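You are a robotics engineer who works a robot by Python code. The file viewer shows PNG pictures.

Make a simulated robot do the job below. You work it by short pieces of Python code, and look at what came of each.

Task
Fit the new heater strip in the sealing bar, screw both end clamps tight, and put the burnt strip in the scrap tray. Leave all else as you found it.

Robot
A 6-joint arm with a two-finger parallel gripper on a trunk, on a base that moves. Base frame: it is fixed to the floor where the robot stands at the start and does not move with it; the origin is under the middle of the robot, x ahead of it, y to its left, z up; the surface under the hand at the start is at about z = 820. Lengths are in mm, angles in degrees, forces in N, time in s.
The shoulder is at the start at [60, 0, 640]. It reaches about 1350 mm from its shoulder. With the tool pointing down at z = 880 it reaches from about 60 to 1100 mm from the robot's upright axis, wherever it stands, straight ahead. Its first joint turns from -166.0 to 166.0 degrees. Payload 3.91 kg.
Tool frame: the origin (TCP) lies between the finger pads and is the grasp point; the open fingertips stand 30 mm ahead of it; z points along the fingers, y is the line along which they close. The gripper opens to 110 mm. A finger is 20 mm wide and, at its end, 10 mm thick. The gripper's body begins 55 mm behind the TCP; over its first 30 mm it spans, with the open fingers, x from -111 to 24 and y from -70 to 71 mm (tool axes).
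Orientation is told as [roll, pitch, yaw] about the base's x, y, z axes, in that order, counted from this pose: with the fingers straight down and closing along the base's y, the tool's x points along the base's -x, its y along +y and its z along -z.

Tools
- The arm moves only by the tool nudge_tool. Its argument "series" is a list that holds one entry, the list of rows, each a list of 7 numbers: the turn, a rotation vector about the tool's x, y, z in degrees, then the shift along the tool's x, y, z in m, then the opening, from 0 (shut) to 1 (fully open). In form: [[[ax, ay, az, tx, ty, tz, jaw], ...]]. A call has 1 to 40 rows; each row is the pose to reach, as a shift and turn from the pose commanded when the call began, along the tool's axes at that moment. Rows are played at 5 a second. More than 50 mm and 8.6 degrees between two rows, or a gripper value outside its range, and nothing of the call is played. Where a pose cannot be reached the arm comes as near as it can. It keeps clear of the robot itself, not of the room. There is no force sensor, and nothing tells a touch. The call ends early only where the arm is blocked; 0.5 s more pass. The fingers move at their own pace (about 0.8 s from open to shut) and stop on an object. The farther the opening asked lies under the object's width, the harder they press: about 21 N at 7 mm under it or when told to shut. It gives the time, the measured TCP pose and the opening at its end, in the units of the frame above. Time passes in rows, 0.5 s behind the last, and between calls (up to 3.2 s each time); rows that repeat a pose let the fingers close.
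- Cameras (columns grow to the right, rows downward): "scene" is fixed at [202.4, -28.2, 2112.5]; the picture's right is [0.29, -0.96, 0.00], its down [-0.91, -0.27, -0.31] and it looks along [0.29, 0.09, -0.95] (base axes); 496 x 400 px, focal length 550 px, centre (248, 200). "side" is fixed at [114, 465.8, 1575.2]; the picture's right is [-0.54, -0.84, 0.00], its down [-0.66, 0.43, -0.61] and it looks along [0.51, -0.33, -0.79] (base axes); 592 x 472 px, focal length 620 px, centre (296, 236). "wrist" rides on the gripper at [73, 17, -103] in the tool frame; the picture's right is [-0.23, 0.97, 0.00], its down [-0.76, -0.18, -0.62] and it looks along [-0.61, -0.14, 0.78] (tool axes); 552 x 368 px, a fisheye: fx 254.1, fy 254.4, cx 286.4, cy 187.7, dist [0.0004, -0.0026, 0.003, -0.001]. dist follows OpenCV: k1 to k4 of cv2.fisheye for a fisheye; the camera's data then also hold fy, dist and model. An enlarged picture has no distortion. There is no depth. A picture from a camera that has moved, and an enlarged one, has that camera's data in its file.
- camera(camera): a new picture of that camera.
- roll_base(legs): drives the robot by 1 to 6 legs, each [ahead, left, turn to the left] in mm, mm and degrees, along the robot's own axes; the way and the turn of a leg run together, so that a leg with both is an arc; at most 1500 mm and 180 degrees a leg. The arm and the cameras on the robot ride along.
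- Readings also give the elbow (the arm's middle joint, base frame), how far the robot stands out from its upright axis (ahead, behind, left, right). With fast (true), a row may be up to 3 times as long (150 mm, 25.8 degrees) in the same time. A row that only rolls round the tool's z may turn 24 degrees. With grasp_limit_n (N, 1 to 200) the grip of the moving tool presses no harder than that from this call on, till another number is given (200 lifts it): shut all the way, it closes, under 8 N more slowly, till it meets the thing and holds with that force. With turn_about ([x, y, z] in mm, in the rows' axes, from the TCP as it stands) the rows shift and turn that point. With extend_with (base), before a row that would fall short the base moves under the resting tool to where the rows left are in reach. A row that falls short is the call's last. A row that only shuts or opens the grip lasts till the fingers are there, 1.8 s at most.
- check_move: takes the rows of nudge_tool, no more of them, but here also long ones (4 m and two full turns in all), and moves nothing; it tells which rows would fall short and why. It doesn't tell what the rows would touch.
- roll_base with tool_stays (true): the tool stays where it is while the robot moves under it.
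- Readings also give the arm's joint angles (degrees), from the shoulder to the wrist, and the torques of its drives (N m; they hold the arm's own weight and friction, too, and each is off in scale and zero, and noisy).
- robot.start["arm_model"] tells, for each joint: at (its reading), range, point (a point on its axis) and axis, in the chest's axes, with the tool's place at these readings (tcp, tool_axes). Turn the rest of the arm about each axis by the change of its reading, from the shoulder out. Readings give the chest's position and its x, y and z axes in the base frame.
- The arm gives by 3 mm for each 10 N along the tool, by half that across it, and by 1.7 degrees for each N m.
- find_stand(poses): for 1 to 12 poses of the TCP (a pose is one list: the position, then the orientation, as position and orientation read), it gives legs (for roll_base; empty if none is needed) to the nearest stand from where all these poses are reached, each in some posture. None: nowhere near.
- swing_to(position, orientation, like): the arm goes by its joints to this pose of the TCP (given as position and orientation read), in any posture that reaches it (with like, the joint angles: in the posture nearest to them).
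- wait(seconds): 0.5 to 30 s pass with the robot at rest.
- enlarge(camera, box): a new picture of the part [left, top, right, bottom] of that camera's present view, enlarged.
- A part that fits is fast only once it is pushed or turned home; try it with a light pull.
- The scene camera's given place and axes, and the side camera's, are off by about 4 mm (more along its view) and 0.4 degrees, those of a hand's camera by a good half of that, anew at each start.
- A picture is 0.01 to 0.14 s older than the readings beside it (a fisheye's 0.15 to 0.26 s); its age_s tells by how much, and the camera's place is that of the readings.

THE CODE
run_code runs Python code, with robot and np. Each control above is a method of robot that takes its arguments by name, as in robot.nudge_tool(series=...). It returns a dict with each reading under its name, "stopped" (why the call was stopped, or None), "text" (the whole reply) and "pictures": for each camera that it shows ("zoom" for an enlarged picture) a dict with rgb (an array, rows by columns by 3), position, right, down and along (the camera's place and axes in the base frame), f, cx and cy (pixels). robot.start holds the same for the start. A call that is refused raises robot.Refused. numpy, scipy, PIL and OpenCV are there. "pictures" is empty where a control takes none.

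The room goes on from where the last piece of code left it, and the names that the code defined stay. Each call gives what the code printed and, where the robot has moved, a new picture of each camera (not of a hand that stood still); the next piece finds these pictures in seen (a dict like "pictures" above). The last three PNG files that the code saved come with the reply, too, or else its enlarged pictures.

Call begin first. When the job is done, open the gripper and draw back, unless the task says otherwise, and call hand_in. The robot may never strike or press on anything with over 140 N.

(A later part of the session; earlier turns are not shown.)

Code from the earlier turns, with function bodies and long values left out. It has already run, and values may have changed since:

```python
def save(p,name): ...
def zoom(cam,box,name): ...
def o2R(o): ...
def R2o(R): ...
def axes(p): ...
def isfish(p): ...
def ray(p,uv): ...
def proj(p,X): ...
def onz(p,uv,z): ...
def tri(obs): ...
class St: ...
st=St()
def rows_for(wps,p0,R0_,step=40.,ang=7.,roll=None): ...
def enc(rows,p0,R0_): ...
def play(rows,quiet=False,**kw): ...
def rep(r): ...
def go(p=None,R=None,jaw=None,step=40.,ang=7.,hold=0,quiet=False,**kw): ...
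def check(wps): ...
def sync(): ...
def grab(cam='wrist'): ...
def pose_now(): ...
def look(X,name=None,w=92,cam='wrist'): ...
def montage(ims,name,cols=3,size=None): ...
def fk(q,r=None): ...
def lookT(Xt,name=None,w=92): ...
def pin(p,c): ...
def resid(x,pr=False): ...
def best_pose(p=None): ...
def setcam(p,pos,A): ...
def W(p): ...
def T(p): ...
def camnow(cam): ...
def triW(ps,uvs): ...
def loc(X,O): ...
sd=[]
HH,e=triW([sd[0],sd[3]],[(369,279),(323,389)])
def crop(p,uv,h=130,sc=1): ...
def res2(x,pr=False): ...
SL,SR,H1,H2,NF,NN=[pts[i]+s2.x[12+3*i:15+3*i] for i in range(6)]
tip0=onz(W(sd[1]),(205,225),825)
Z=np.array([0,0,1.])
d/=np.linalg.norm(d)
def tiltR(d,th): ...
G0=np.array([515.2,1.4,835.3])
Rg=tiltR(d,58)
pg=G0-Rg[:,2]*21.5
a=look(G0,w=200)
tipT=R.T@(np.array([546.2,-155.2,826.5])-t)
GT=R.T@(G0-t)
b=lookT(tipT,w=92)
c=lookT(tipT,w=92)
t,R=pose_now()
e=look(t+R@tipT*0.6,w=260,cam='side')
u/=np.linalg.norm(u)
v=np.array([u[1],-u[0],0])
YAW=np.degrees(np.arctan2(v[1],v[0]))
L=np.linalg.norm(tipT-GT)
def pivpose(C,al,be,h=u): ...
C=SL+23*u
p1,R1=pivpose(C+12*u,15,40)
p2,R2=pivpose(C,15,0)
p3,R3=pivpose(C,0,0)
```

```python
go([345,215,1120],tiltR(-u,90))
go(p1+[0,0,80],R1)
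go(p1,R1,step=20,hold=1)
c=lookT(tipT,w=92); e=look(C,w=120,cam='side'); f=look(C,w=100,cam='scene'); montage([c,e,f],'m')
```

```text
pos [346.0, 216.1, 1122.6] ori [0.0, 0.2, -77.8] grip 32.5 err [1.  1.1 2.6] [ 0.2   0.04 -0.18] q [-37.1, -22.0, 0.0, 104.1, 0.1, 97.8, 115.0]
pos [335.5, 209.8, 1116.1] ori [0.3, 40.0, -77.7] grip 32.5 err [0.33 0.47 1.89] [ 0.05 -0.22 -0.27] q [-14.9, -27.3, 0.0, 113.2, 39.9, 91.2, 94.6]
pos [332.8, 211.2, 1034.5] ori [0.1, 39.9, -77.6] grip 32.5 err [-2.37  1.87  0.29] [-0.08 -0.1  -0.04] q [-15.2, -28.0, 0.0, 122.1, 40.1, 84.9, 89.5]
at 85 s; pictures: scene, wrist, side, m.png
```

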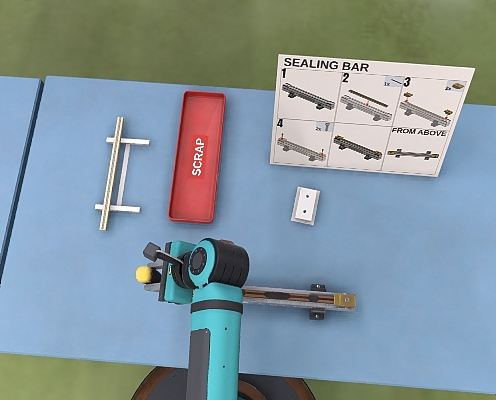

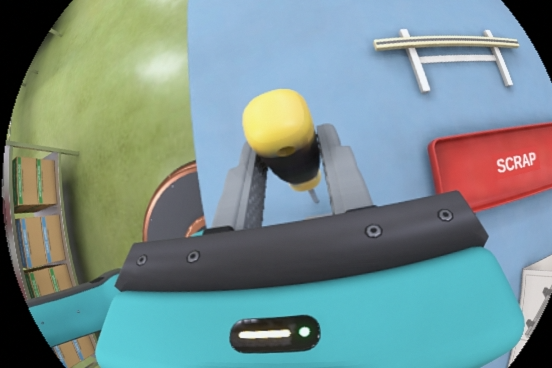

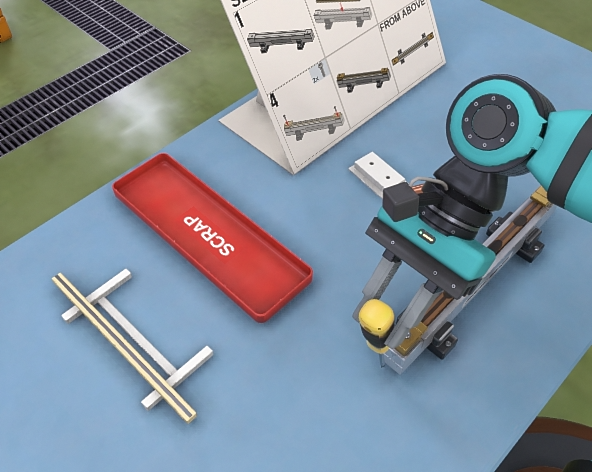

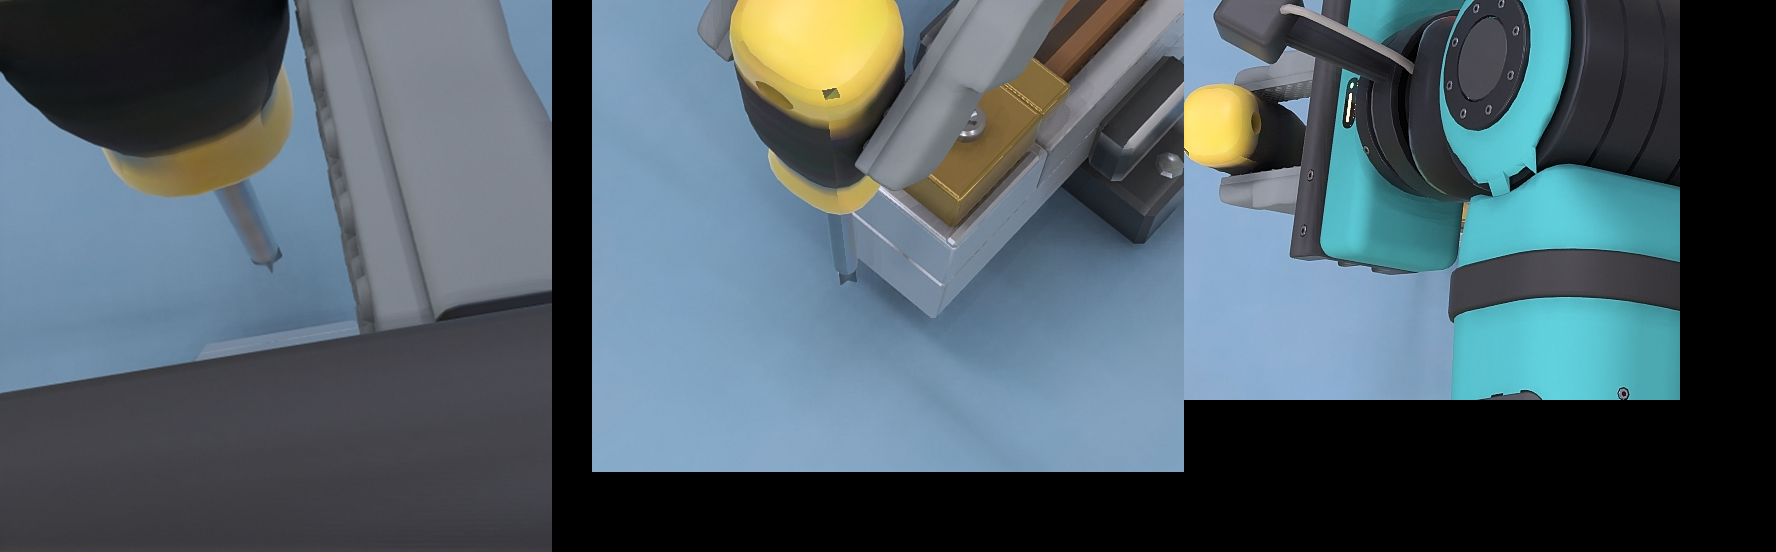

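```python
def onplane(p,uv,P,n):
    o,dd=ray(p,uv); return o+dd*((P-o)@n)/(dd@n)
E=SL+21.5*u
print('end face bottom/top',loc(onplane(W(e),(341,319),E,u),SL),loc(onplane(W(e),(352,287),E,u),SL),loc(onplane(W(e),(358,247),E,u),SL))
C[2]=868
rows=rows_for([(*pivpose(C+12*u,15,40),0),(*pivpose(C,15,40),0)],st.p,st.R,step=4)
for be in np.arange(38,29,-2): rows.append((*pivpose(C,15,be),0))
play(rows+[rows[-1]])
c=lookT(tipT,w=140); e=look(C,w=120,cam='side'); montage([c,e],'m',cols=2)
```

```text
end face bottom/top [ 21.5  -16.96 838.83] [ 21.5  -17.29 858.04] [ 21.5  -15.72 878.25]
pos [337.6, 200.5, 1043.4] ori [-0.1, 30.1, -77.7] grip 31.8 err [ 0.5  -0.02  2.69] [ 0.08  0.11 -0.03] q [-18.5, -27.5, 0.0, 118.9, 30.0, 85.8, 94.7]
at 87 s; pictures: scene, wrist, side, m.png
```

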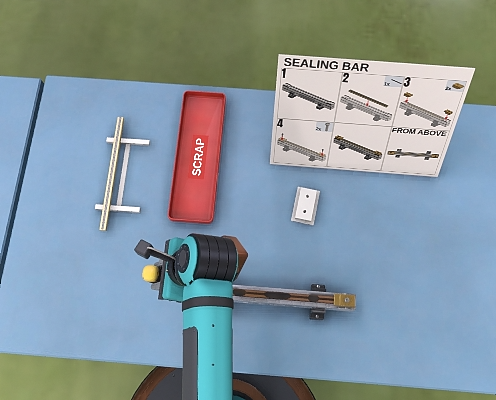

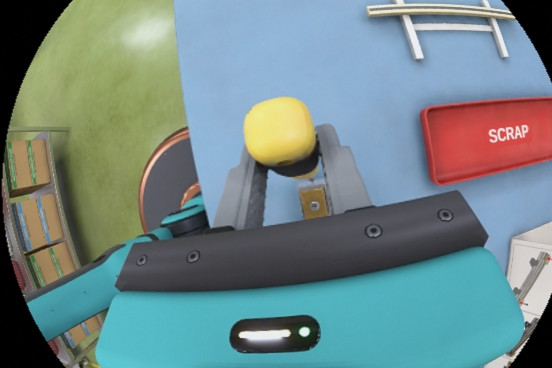

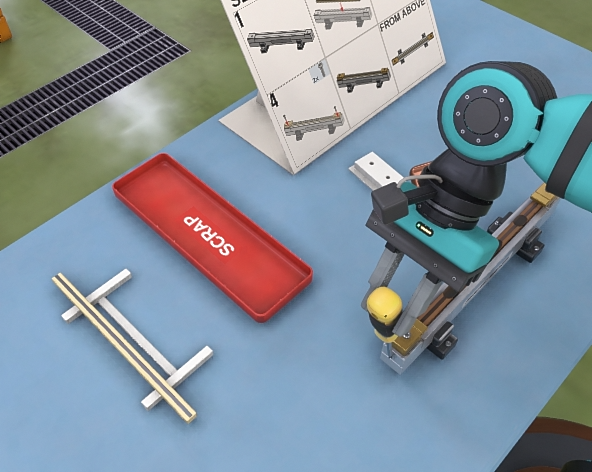

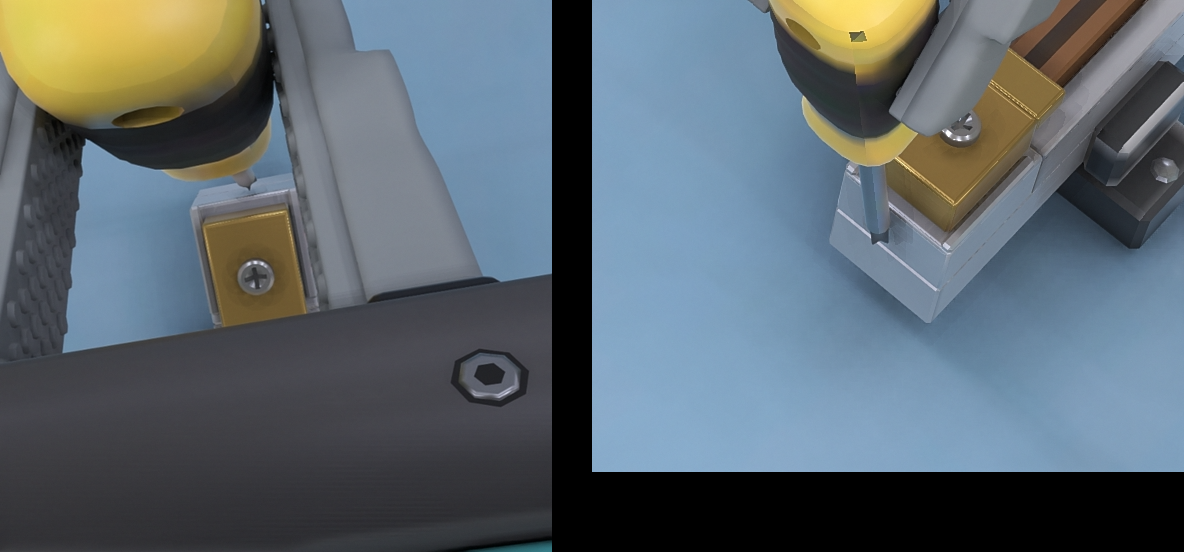

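```python
C[2]=865
rows=[(*pivpose(C,15,be),0) for be in np.arange(28,-1,-2)]
play(rows+[rows[-1]])
c=lookT([-40,0,176],w=120); e=look(C+[0,20,60],w=170,cam='side'); montage([c,e],'m',cols=2)
```

```text
pos [334.7, 211.6, 1043.6] ori [-0.3, 0.4, -77.9] grip 31.8 err [-0.08  0.48  1.92] [ 0.33  0.38 -0.28] q [-37.4, -24.2, 0.0, 113.9, 0.4, 90.2, 115.3]
at 91 s; pictures: scene, wrist, side, m.png
```

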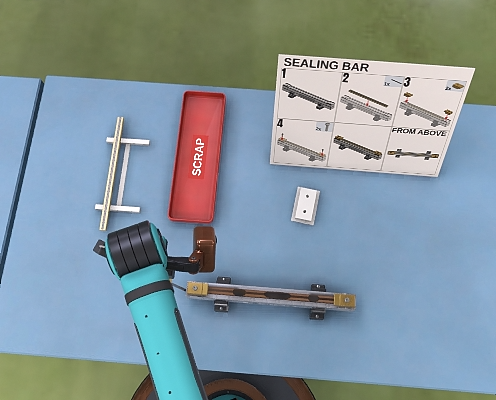

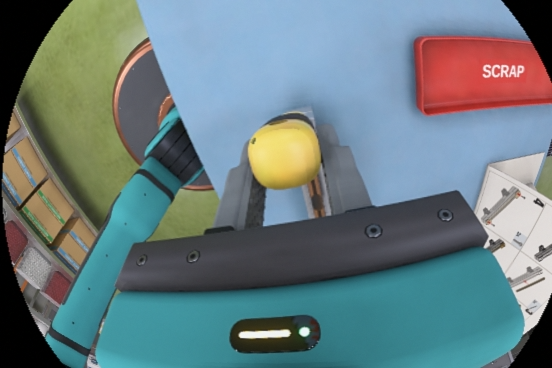

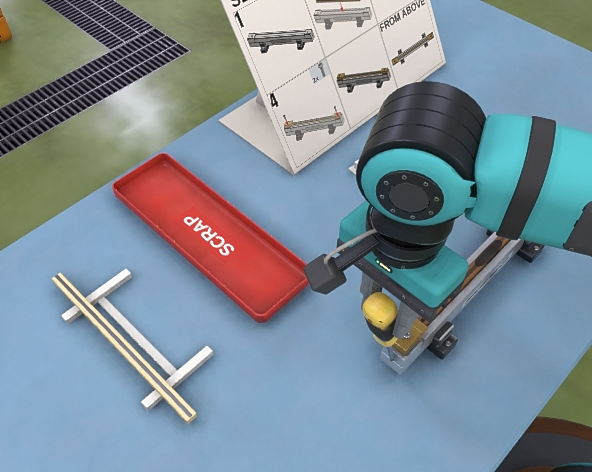

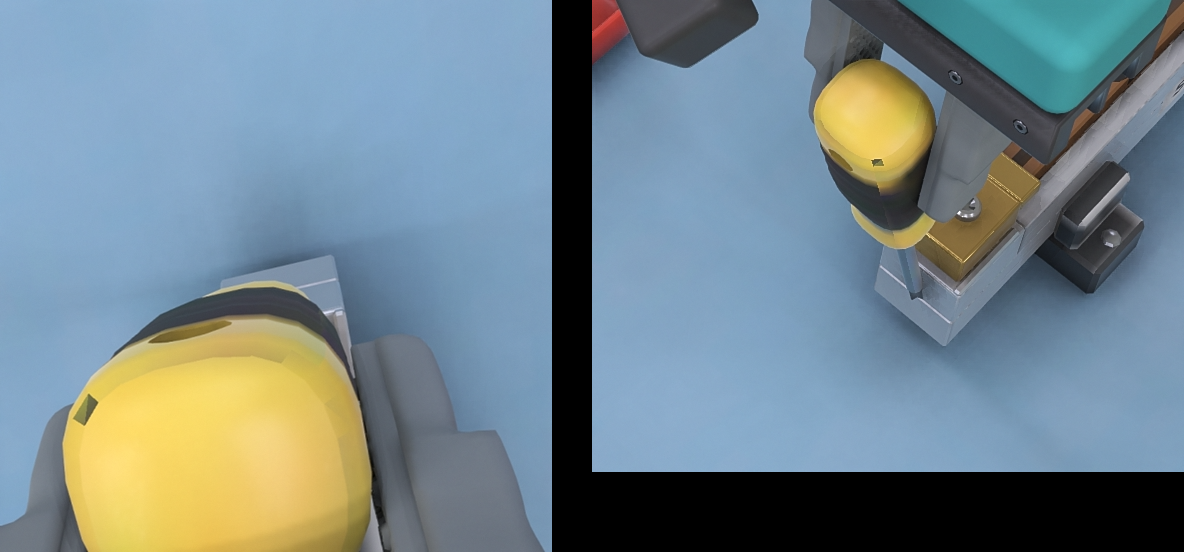

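```python
t,R=best_pose(c)
X,er=tri([(W(c),(87,408)),(W(e),(286,162))]); print(R.T@(X-t),er)
X,er=tri([(W(c),(190,331)),(W(e),(250,160))]); print('hole',R.T@(X-t),er)
print('tip',R.T@(onplane(W(e),(323,300),t+R@np.array([0,3,0]),R[:,1])-t))
C2=C+1.0*u
rows=[(*pivpose(C2,al,0),0) for al in np.arange(14,2.9,-1)]
play(rows+[rows[-1]])
go(st.p+15*u,step=8); go(st.p+[0,0,40],hold=1)
t,R=pose_now()
c=lookT([-5,0,130],w=92); e=look(t+R@[0,0,100],w=150,cam='side'); f=look(t+R@[0,0,100],w=100,cam='scene'); montage([c,e,f],'m')
```

```text
[ 28.   -10.54  -9.93] [0.39 0.39]
hole [29.43  0.06 -0.21] [0.31 0.31]
tip [-43.73   3.   191.59]
pos [342.0, 180.4, 1047.9] ori [-0.3, 0.5, -77.9] grip 31.8 err [0.36 0.54 0.99] [ 0.43  0.4  -0.28] q [-32.3, -25.4, 0.0, 114.1, 0.5, 91.3, 110.2]
pos [338.7, 193.0, 1047.7] ori [-0.1, -0.1, -77.7] grip 31.6 err [ 0.28 -1.51  0.79] [-0.12  0.08 -0.08] q [-34.9, -24.9, 0.0, 113.8, 0.0, 91.2, 112.6]
pos [338.7, 193.0, 1092.2] ori [-0.1, 0.1, -77.8] grip 31.6 err [ 0.28 -1.51  5.29] [ 0.08  0.12 -0.18] q [-34.7, -24.3, 0.0, 108.8, 0.1, 95.6, 112.5]
at 95 s; pictures: scene, wrist, side, m.png
```

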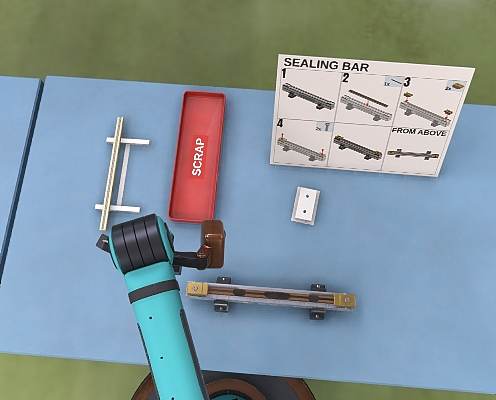

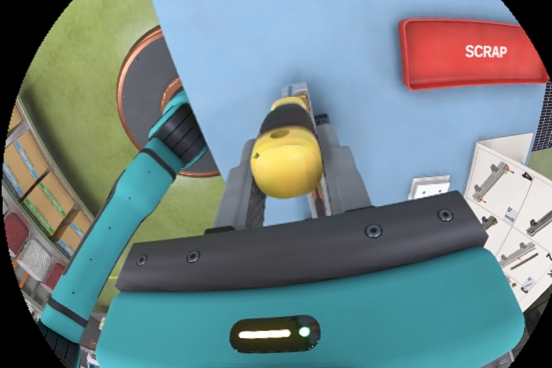

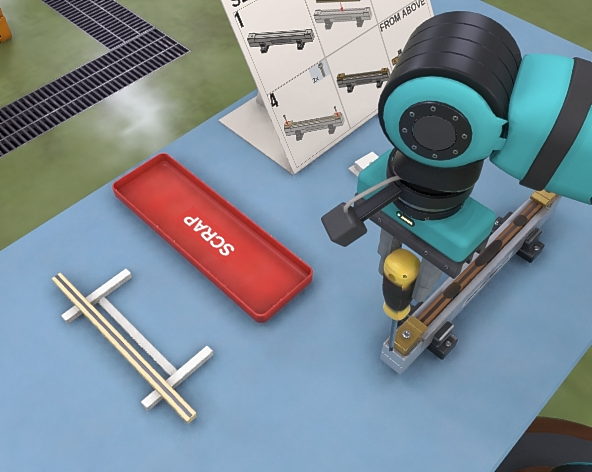

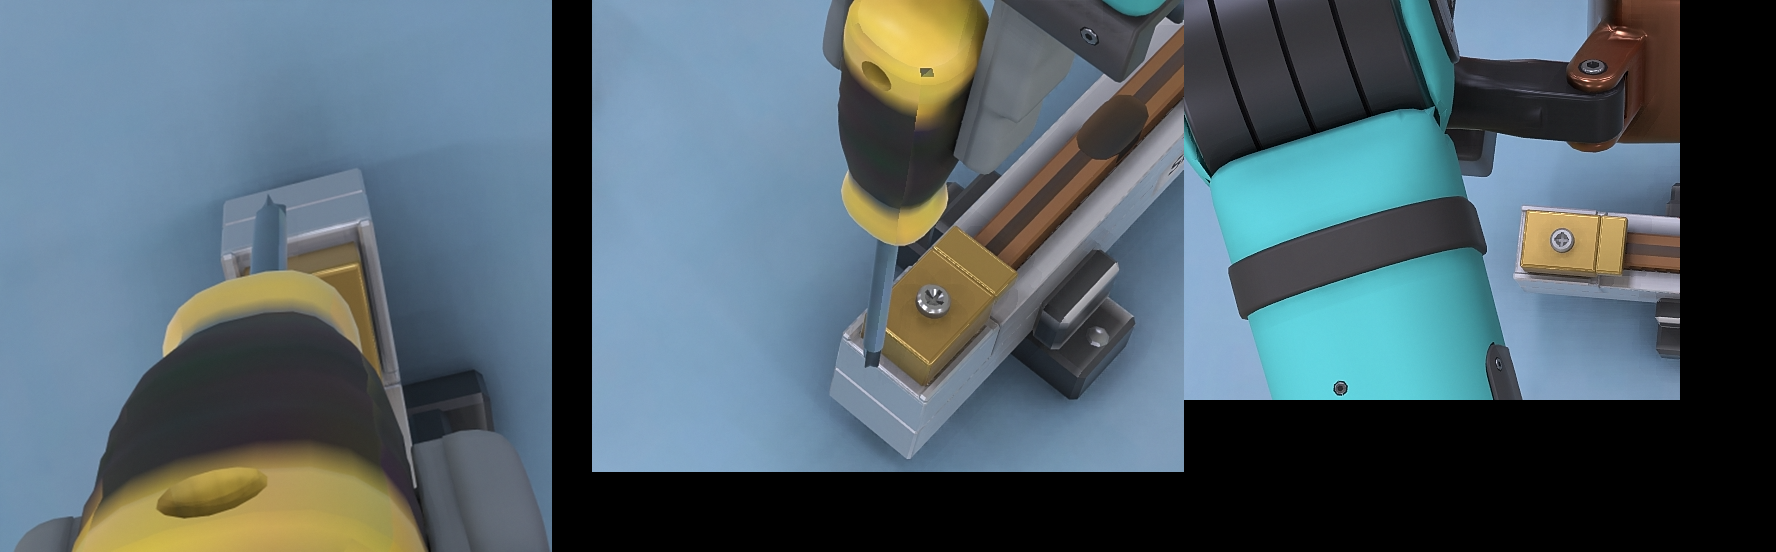

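```python
t,R=best_pose(c)
X,er=tri([(W(c),(212,492)),(W(e),(284,76))]); print('hole',R.T@(X-t),er)
X,er=tri([(W(c),(269,204)),(W(e),(280,362))]); print('tip',R.T@(X-t),er)
ims=[];ms=[]
go([440,230,1090],[0,0,YAW-90])
for yw in (-90,0,90):
    go([450,120,1090],[0,0,YAW+yw],hold=2)
    t,R=pose_now()
    e=look(t+R@[0,0,100],w=130,cam='side'); c=lookT([0,0,150],w=92); ms.append((e,c))
montage([m[0] for m in ms]+[m[1] for m in ms],'m')
```

```text
hole [25.83  0.05 -4.29] [0.13 0.13]
tip [ -7.02  -0.33 183.21] [0.48 0.48]
pos [439.5, 230.3, 1091.9] ori [-0.1, 0.0, -77.8] grip 31.6 err [-0.5  0.3  1.9] [-0.02  0.1  -0.18] q [-31.1, -14.4, 0.0, 101.6, 0.1, 92.8, 109.0]
pos [446.7, 120.5, 1091.4] ori [-0.1, 0.1, -77.8] grip 31.6 err [-3.3  0.5  1.4] [ 0.08  0.12 -0.18] q [-17.4, -18.0, 0.0, 104.5, 0.1, 93.6, 95.2]
pos [449.7, 119.6, 1090.1] ori [-0.2, 0.2, 12.2] grip 31.6 err [-0.3 -0.4  0.1] [-0.24  0.15 -0.18] q [-17.1, -17.8, 0.0, 104.5, -0.1, 93.4, 4.8]
pos [450.0, 119.9, 1089.8] ori [0.1, -0.2, 102.3] grip 31.6 err [ 0.  -0.1 -0.2] [ 0.17  0.14 -0.08] q [-17.0, -17.8, 0.0, 104.6, 0.0, 93.3, -85.3]
at 104 s; pictures: scene, wrist, side, m.png
```

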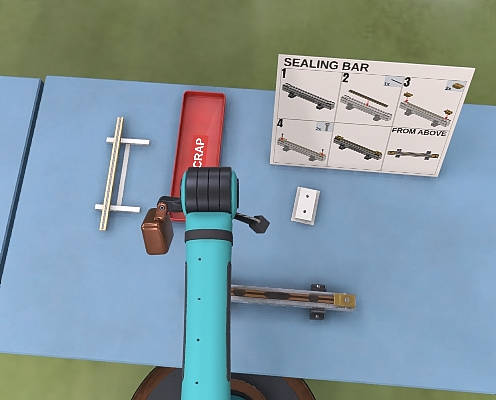

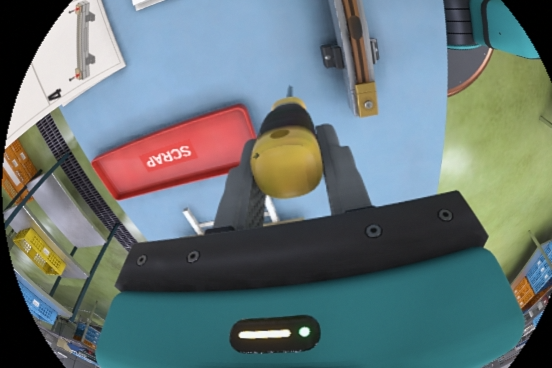

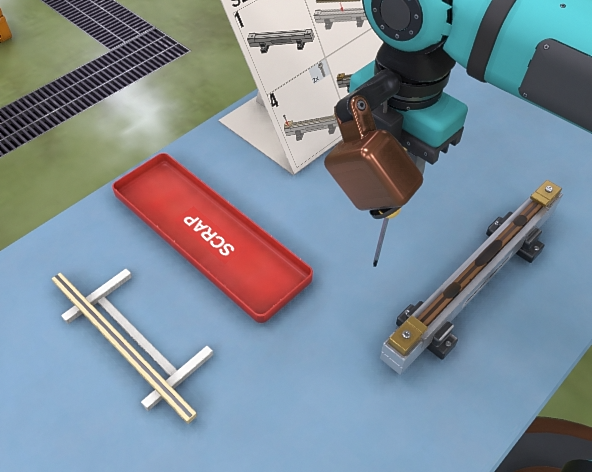

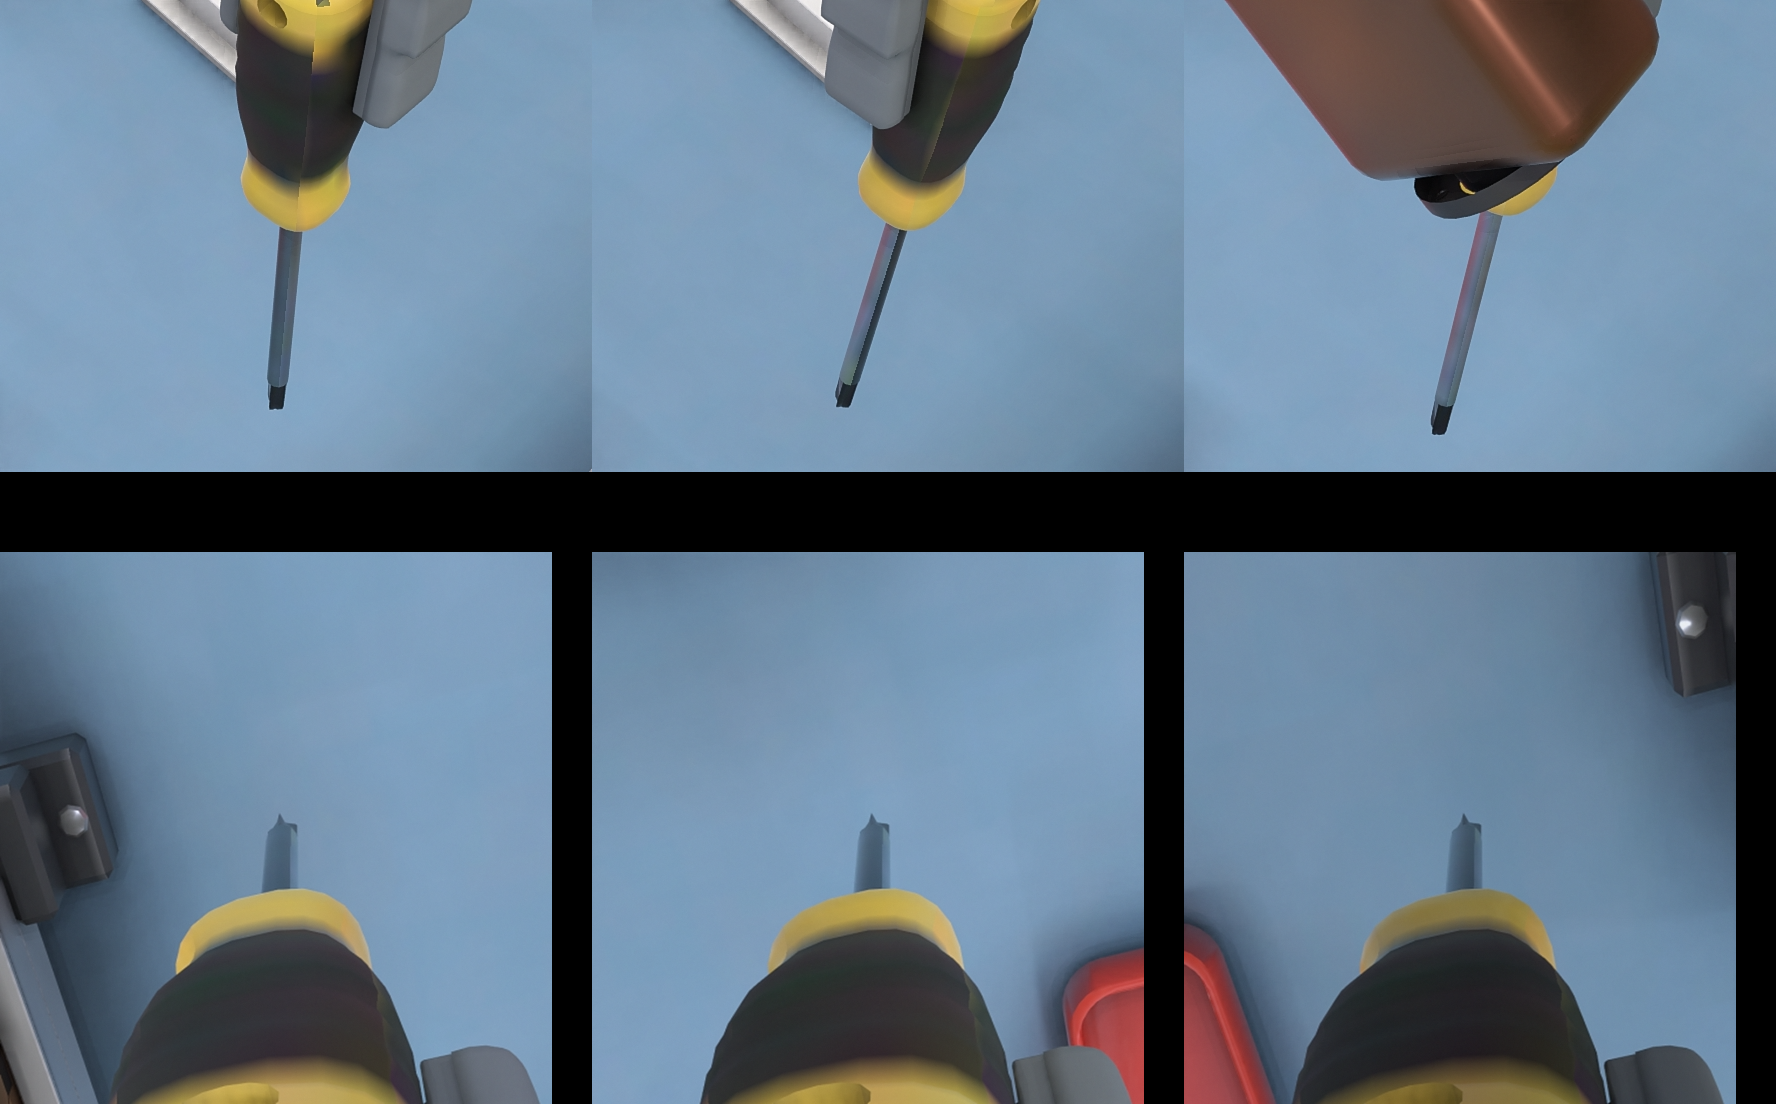

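```python
def inT(p,tR):
    q=W(p); t,R=tR; return setcam(q,R.T@(q['position']-t),R.T@axes(q))
def lineplane(p,a,b):
    o,d1=ray(p,a); _,d2=ray(p,b); n=np.cross(d1,d2); n/=np.linalg.norm(n); return o,n
def fitaxis(pl,z0=80,z1=180):
    # unknown (x,y) at z0 and z1
    out=[]
    for z in (z0,z1):
        A=np.array([n[:2] for o,n in pl]); b=np.array([n@o-n[2]*z for o,n in pl]); xy=np.linalg.lstsq(A,b,rcond=None)[0]; out.append(np.r_[xy,z]); print(z,xy,A@xy-b)
    return out
ps=[inT(e,best_pose(c)) for e,c in ms]
tp=[(276,407),(251,406),(255,433)]; cl=[(290.5,232),(304,228),(307,215)]
print(tri(list(zip(ps,tp))))
pl=[lineplane(p,a,b) for p,a,b in zip(ps,tp,cl)]+[lineplane(T(ms[0][1]),(281.5,275),(279.5,338))]
A0,A1=fitaxis(pl); print(np.degrees((A1-A0)[:2]/100))
```

```text
(array([ -5.94,   0.1 , 184.69]), array([0.28, 0.42, 0.65]))
80 [3.19 0.29] [ 0.44  0.12  0.35 -0.1 ]
180 [-5.4   0.25] [-0.44 -0.13 -0.35  0.11]
[-4.92 -0.02]
at 104 s; pictures: none, as the robot has not moved
```

```python
GT=np.array([8.5,0.2,18.]); tipT=np.array([-5.9,0.2,185.5]); L=np.linalg.norm(tipT-GT)
C=np.array([450,90,820.]); h=-v
go(*pivpose(C+[0,0,70],0,4.9,h))
go(*pivpose(C+[0,0,6],0,4.9,h),step=15,hold=1)
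e0=look(C,w=98,cam='side')
go(*pivpose(C+[0,0,0],0,4.9,h),step=2,hold=1)
e1=look(C,w=98,cam='side')
go(*pivpose(C+[0,0,-3],0,4.9,h),step=2,hold=1,grasp_limit_n=7)
e2=look(C,w=98,cam='side'); c=lookT([0,0,60],w=150)
montage([e0,e1,e2,c],'m',cols=2)
print(proj(W(e0),C))
```

```text
pos [461.0, 91.9, 1074.9] ori [0.1, 4.9, 12.5] grip 31.6 err [ 1.18 -0.05 -0.43] [0.1  0.02 0.11] q [-12.9, -16.1, 0.0, 104.8, 0.1, 96.0, 0.3]
pos [460.5, 92.1, 1009.3] ori [0.1, 4.9, 12.6] grip 31.6 err [ 0.68  0.15 -2.03] [0.1  0.02 0.21] q [-13.0, -16.3, 0.0, 111.8, 0.1, 89.2, 0.4]
pos [460.1, 93.2, 1005.0] ori [0.1, 4.9, 12.6] grip 31.6 err [ 0.28  1.25 -0.33] [0.1  0.02 0.21] q [-12.9, -16.4, 0.0, 112.4, 0.1, 88.8, 0.3]
pos [459.5, 91.9, 1004.1] ori [0.1, 4.7, 12.6] grip 31.6 err [-0.32 -0.05  1.77] [ 0.14 -0.17  0.21] q [-12.9, -16.5, 0.0, 112.6, 0.1, 88.6, 0.3]
[293.14 237.47]
at 111 s; pictures: scene, wrist, side, m.png
```

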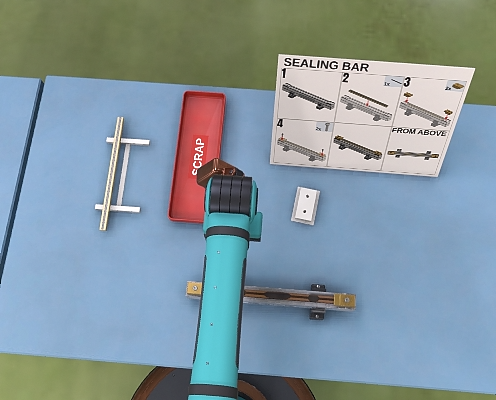

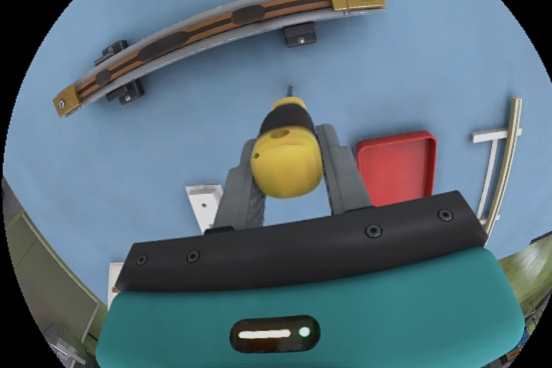

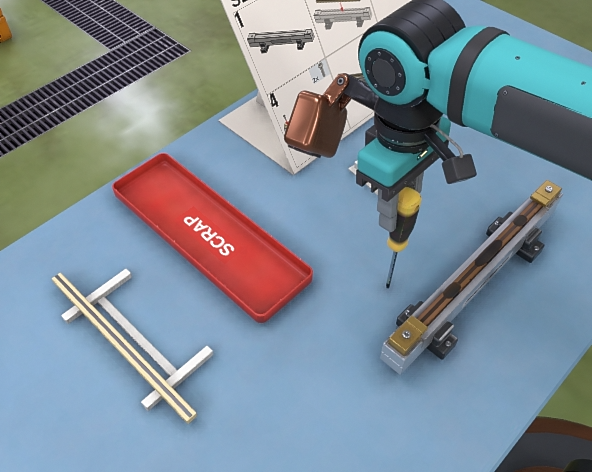

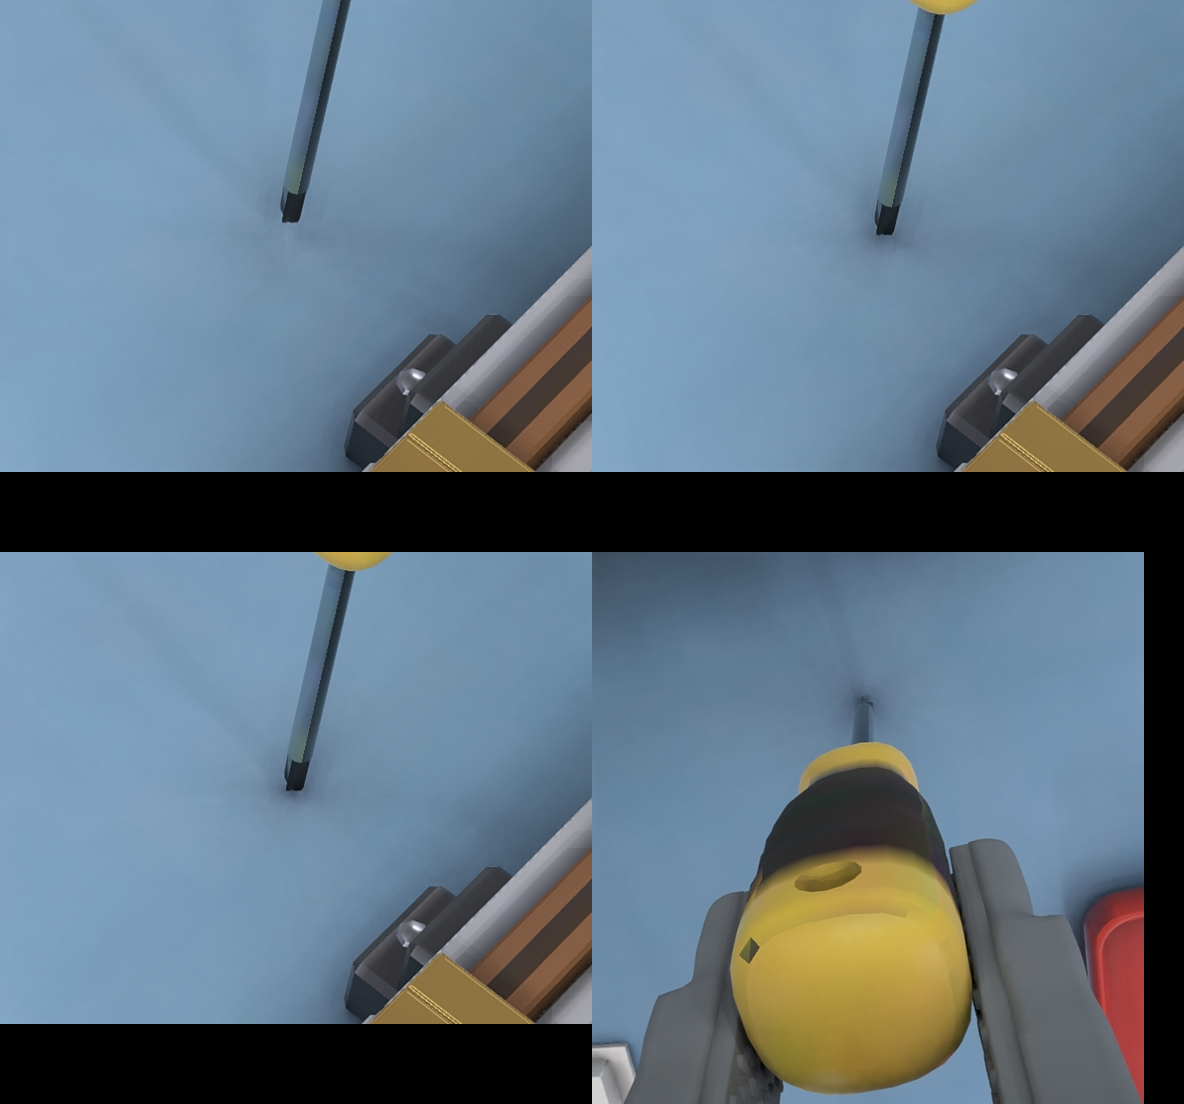

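```python
rows=[(*pivpose(C+[0,0,-5],0,4.9,h),0)]*2
for i,be in enumerate(np.linspace(4.9,-8,8)): rows.append((*pivpose(C+[0,0,-5-i*0.3],0,be,h),0))
play(rows+[rows[-1]])
e2=look(C+[0,0,90],w=170,cam='side'); c=lookT([0,0,60],w=150)
montage([e2,c],'m',cols=2)
print(st.last['joint torques'])
```

```text
pos [455.2, 90.9, 1003.9] ori [-0.1, -7.9, 12.5] grip 31.7 err [-0.62 -0.17  3.87] [-0.12  0.08  0.11] q [-13.1, -21.4, 0.0, 116.3, -0.2, 77.1, 0.6]
[-2.8, -0.83, 0.94, -20.75, 0.46, -0.11, 0.13]
at 113 s; pictures: scene, wrist, side, m.png
```

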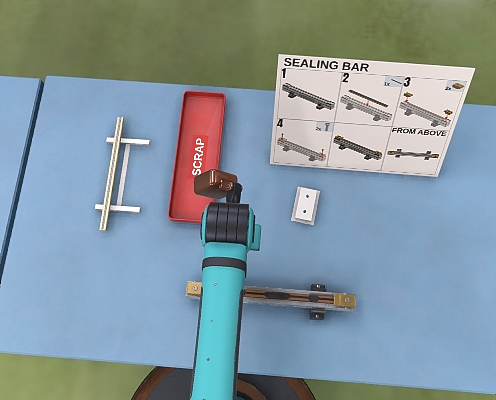

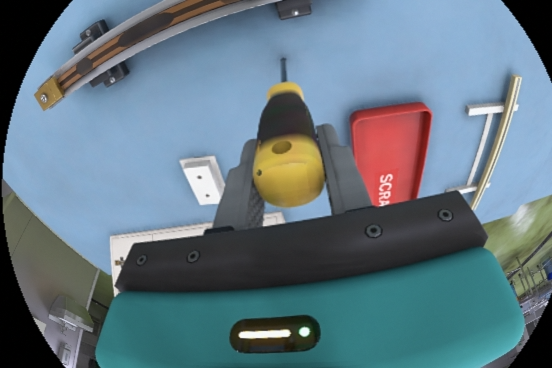

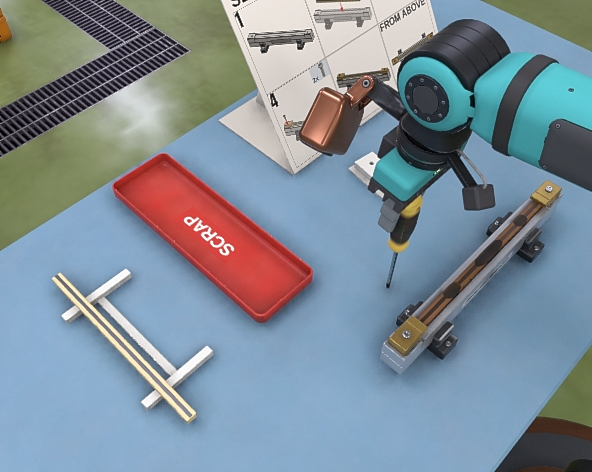

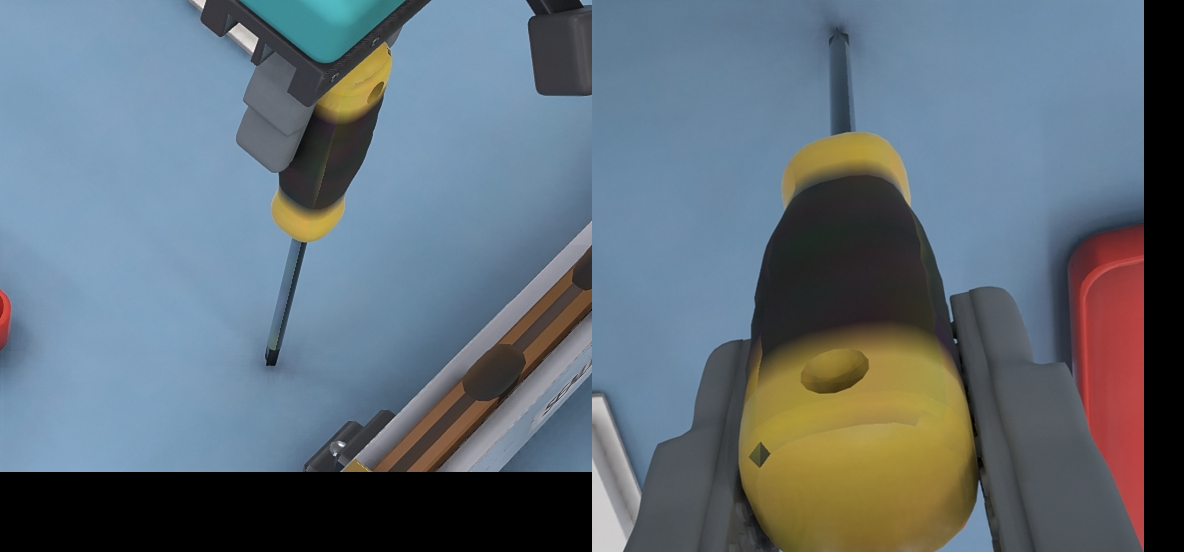

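```python
rows=[]
for i,be in enumerate(np.linspace(-8,-24,9)): rows.append((*pivpose(C+[0,0,-7],0,be,h),0))
for dz in np.arange(2,21,2): rows.append((*pivpose(C+[0,0,-7-dz],0,-24,h),0))
play(rows+[rows[-1]])
e2=look(C+[0,0,90],w=170,cam='side'); c=lookT([10,0,50],w=190)
montage([e2,c],'m',cols=2)
print(st.last['joint torques'])
```

```text
pos [448.8, 88.0, 986.0] ori [0.3, -24.0, 12.6] grip 31.7 err [-1.68 -1.9   4.98] [0.27 0.06 0.34] q [-12.7, -27.6, 0.0, 123.8, 0.2, 59.7, 0.1]
[-3.35, 5.82, 1.1, -17.85, 0.1, 0.19, 0.31]
at 118 s; pictures: scene, wrist, side, m.png
```

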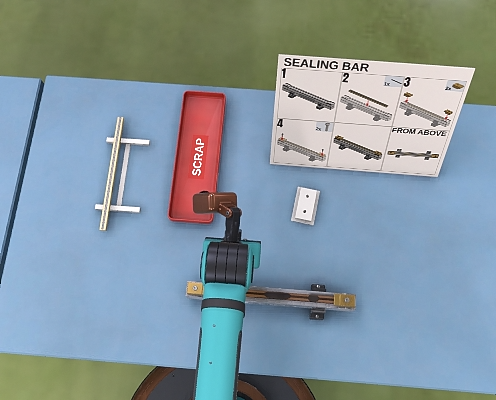

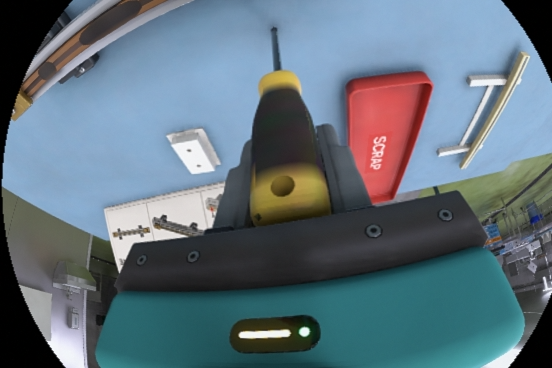

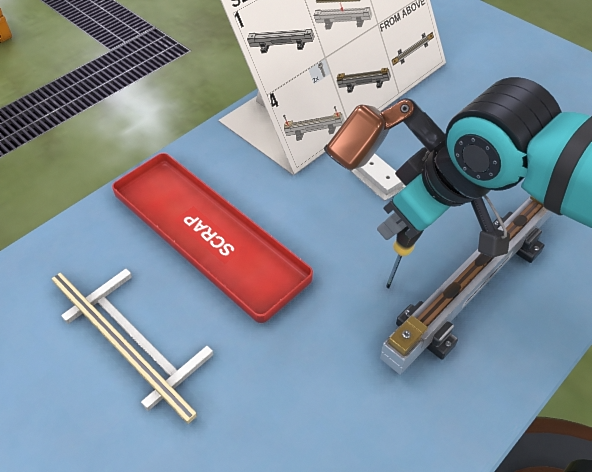

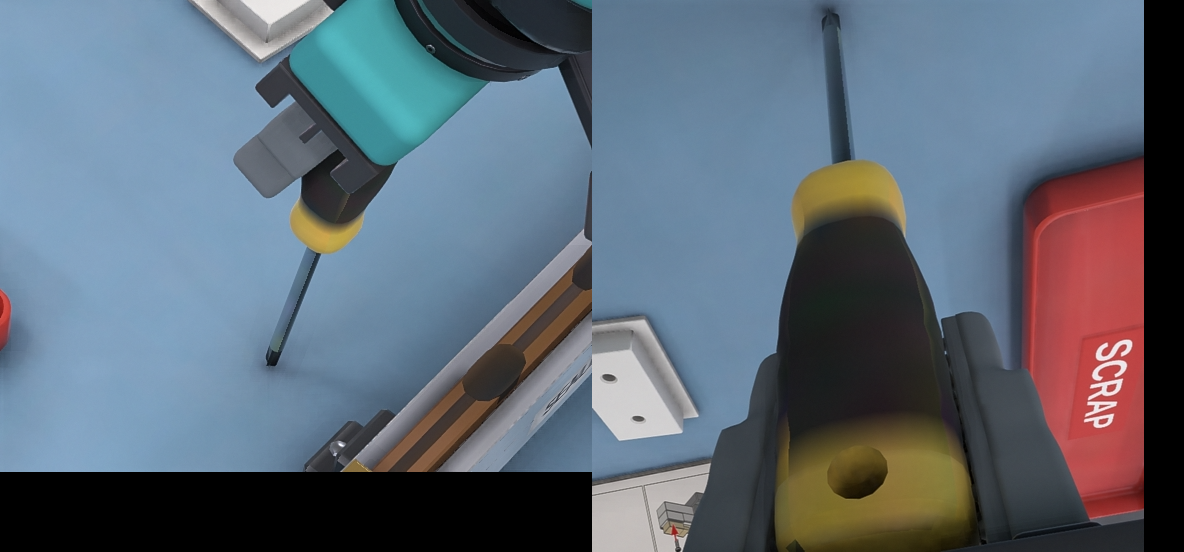

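```python
def sdpose(c,e,uv_hole,uv_tip_side,zt=819.0):
    t,R=best_pose(c); tip=R.T@(onz(W(e),uv_tip_side,zt)-t)
    o,dd=ray(T(c),uv_hole); b=dd@(o-tip); cc=(o-tip)@(o-tip)-192.4**2; s_=-b-np.sqrt(b*b-cc); hole=o+s_*dd
    a=np.arctan2(tip[0]-hole[0],tip[2]-hole[2])+np.radians(9.49-4.92)
    return tip,hole,np.degrees(a),tip-168*np.array([np.sin(a),0,np.cos(a)])
print(sdpose(c,e2,(265,472),(271,364)))
t,R=best_pose(c)
X,er=tri([(W(c),(257,200)),(W(e2),(327,221))]); print('collar',R.T@(X-t),er)
X,er=tri([(W(c),(238,16)),(W(e2),(271,364))]); print('tip',X,R.T@(X-t),er)
```

```text
(array([ 65.87,  -0.61, 153.07]), array([ 20.  ,   0.22, -33.78]), np.float64(18.363313678072988), array([12.95, -0.61, -6.37]))
collar [32.62  0.08 50.23] [1.71 1.71]
tip [450.26  89.71 821.03] [ 65.28   0.38 151.12] [0.42 0.42]
at 118 s; pictures: none, as the robot has not moved
```

```python
GT=np.array([4.8,0.2,-29.]); 
Gw=st.p+st.R@GT; print(Gw,Gw-C,(Gw-C)@h)
Cc=np.array([C[0],C[1],0]); L=190.
al0=np.degrees(np.arcsin((Gw-C)@h/L)); Cc[2]=Gw[2]-L*np.cos(np.radians(al0)); print(al0,Cc)
Cc[2]+=1.5
rows=[(*pivpose(Cc,al0*(1-k),-24*(1-k)+1.5*k,h),0) for k in np.linspace(0,1,15)]
play(rows+[rows[-1]])
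go(hold=3,grasp_limit_n=200)
go(st.p+[0,0,8],step=3); go(st.p+[0,0,60],[0,0,YAW],hold=2)
t,R=pose_now()
e2=look(t+R@[0,0,80],w=140,cam='side'); c=lookT([0,0,50],w=150)
montage([e2,c],'m',cols=2)
```

```text
[ 434.63   86.63 1005.56] [-15.37  -3.37 185.56] 15.736504031284975
4.750891025955956 [450.    90.   816.21]
pos [454.1, 90.4, 979.3] ori [0.1, 1.4, 12.3] grip 31.6 err [ 0.11 -0.27  0.7 ] [ 0.12 -0.08 -0.08] q [-12.9, -18.0, 0.0, 116.2, 0.1, 83.3, 0.6]
pos [454.1, 90.3, 979.3] ori [0.1, 1.4, 12.3] grip 31.5 err [ 0.11 -0.37  0.7 ] [ 0.12 -0.08 -0.08] q [-12.9, -18.0, 0.0, 116.2, 0.1, 83.3, 0.6]
pos [454.3, 88.5, 985.8] ori [0.1, 1.6, 12.3] grip 31.5 err [ 0.31 -2.17 -0.8 ] [ 0.08  0.12 -0.08] q [-12.7, -18.1, 0.0, 115.6, 0.1, 84.0, 0.4]
pos [454.3, 89.6, 1046.5] ori [0.1, 0.2, 12.3] grip 31.5 err [ 0.31 -1.07 -0.1 ] [ 0.05  0.22 -0.08] q [-12.7, -18.6, 0.0, 109.7, 0.2, 89.0, 0.3]
at 125 s; pictures: scene, wrist, side, m.png
```

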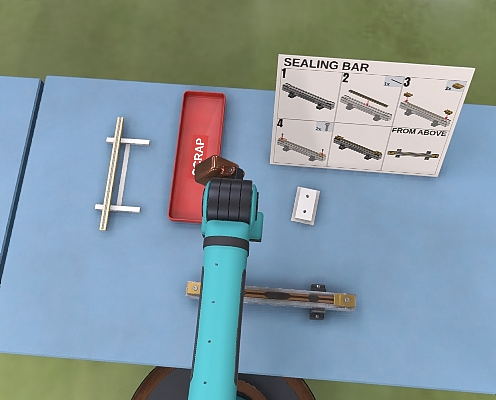

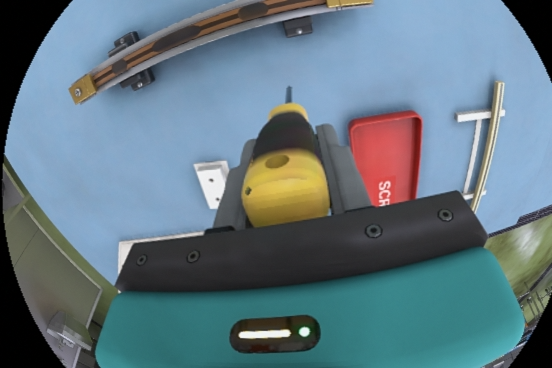

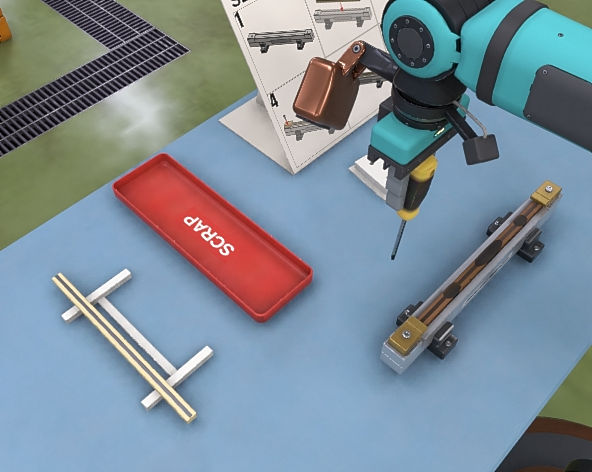

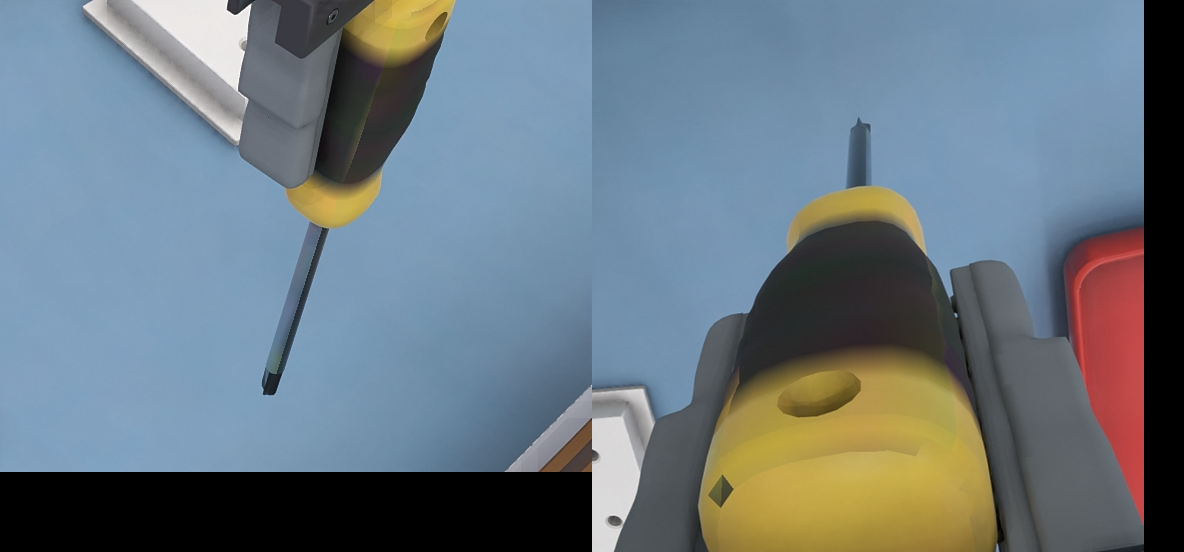

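```python
t,R=best_pose(c)
X,er=tri([(W(c),(227,394)),(W(e2),(437,25))]); print('hole',R.T@(X-t),er)
X,er=tri([(W(c),(269,124)),(W(e2),(268,394))]); print('tip',R.T@(X-t),er)
pl=[lineplane(inT(e2,(t,R)),(268,394),(318.5,228)),lineplane(T(c),(268.5,135),(267,185))]
A0,A1=fitaxis(pl,-20,160); print(np.degrees((A1-A0)[:2]/180))
```

```text
hole [ 27.75   0.03 -29.55] [0.02 0.02]
tip [  0.07   0.24 160.91] [0.78 0.78]
-20 [11.41 -0.37] [0. 0.]
160 [1.18 0.76] [0. 0.]
[-3.26  0.36]
at 125 s; pictures: none, as the robot has not moved
```

```python
def laydown(GT_,tipT_,Ctip,th=42,clear=2.5):
    Lg=np.linalg.norm(tipT_-GT_); Rl=tiltR(d,th)
    s0=Rl@(GT_-tipT_)/Lg; el0=np.degrees(np.arcsin(s0[2]))
    low=min((Rl@(np.array([10,0,30.])-GT_))[2],(Rl@(np.array([-10,0,30.])-GT_))[2])
    el1=np.degrees(np.arcsin((820+clear-low-Ctip[2])/Lg))
    def pose(el,dz=0): 
        e=np.radians(el); return Ctip+[0,0,dz]+Lg*(-d*np.cos(e)+Z*np.sin(e))-Rl@GT_,Rl
    return pose,el0,max(el1,5)
Ct=np.array([546.2,-155.2,822])+30*d
pose,el0,el1=laydown(np.array([11,0,-14.]),np.array([0.5,0.3,161]),Ct); print(el0,el1,pose(el0)[0],pose(el1)[0])
check([([500,-20,1100],tiltR(d,90)),pose(el0,90),pose(el0),pose(el1)])
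go([500,-20,1100],tiltR(d,90)); go(*pose(el0,90)); go(*pose(el0,6),step=20)
rows=[(*pose(el0,0),0)]+[(*pose(e_),0) for e_ in np.linspace(el0,el1+4,14)]
play(rows+[rows[-1]])
e2=look(Ct-120*d,w=260,cam='side'); f=look(Ct-120*d,w=190,cam='scene'); montage([e2,f],'m',cols=2)
```

```text
38.566302751618835 9.587253497338496 [529.26 -67.51 930.1 ] [522.48 -32.37 850.01]
every row is in reach
pos [500.9, -21.6, 1099.4] ori [-0.1, 0.3, -78.9] grip 31.5 err [ 0.9 -1.6 -0.6] [0.28 0.16 0.17] q [2.9, -14.6, 0.0, 101.0, 0.2, 93.6, 76.0]
pos [529.4, -69.3, 1021.3] ori [0.0, -47.8, -79.0] grip 31.5 err [ 0.14 -1.79  1.2 ] [0.2  0.04 0.07] q [-10.4, -14.1, 0.0, 115.9, -48.5, 81.5, 98.4]
pos [528.8, -68.8, 936.7] ori [0.0, -47.8, -78.9] grip 31.5 err [-0.46 -1.29  0.6 ] [0.2  0.04 0.17] q [-10.5, -12.4, 0.0, 123.4, -49.9, 75.6, 105.6]
pos [523.3, -35.0, 860.5] ori [-0.2, -48.4, -78.8] grip 31.8 err [ 0.36 -0.22 -1.49] [-0.42  0.05  0.12] q [-15.0, -9.3, 0.0, 129.3, -51.2, 73.3, 115.6]
at 135 s; pictures: scene, wrist, side, m.png
```

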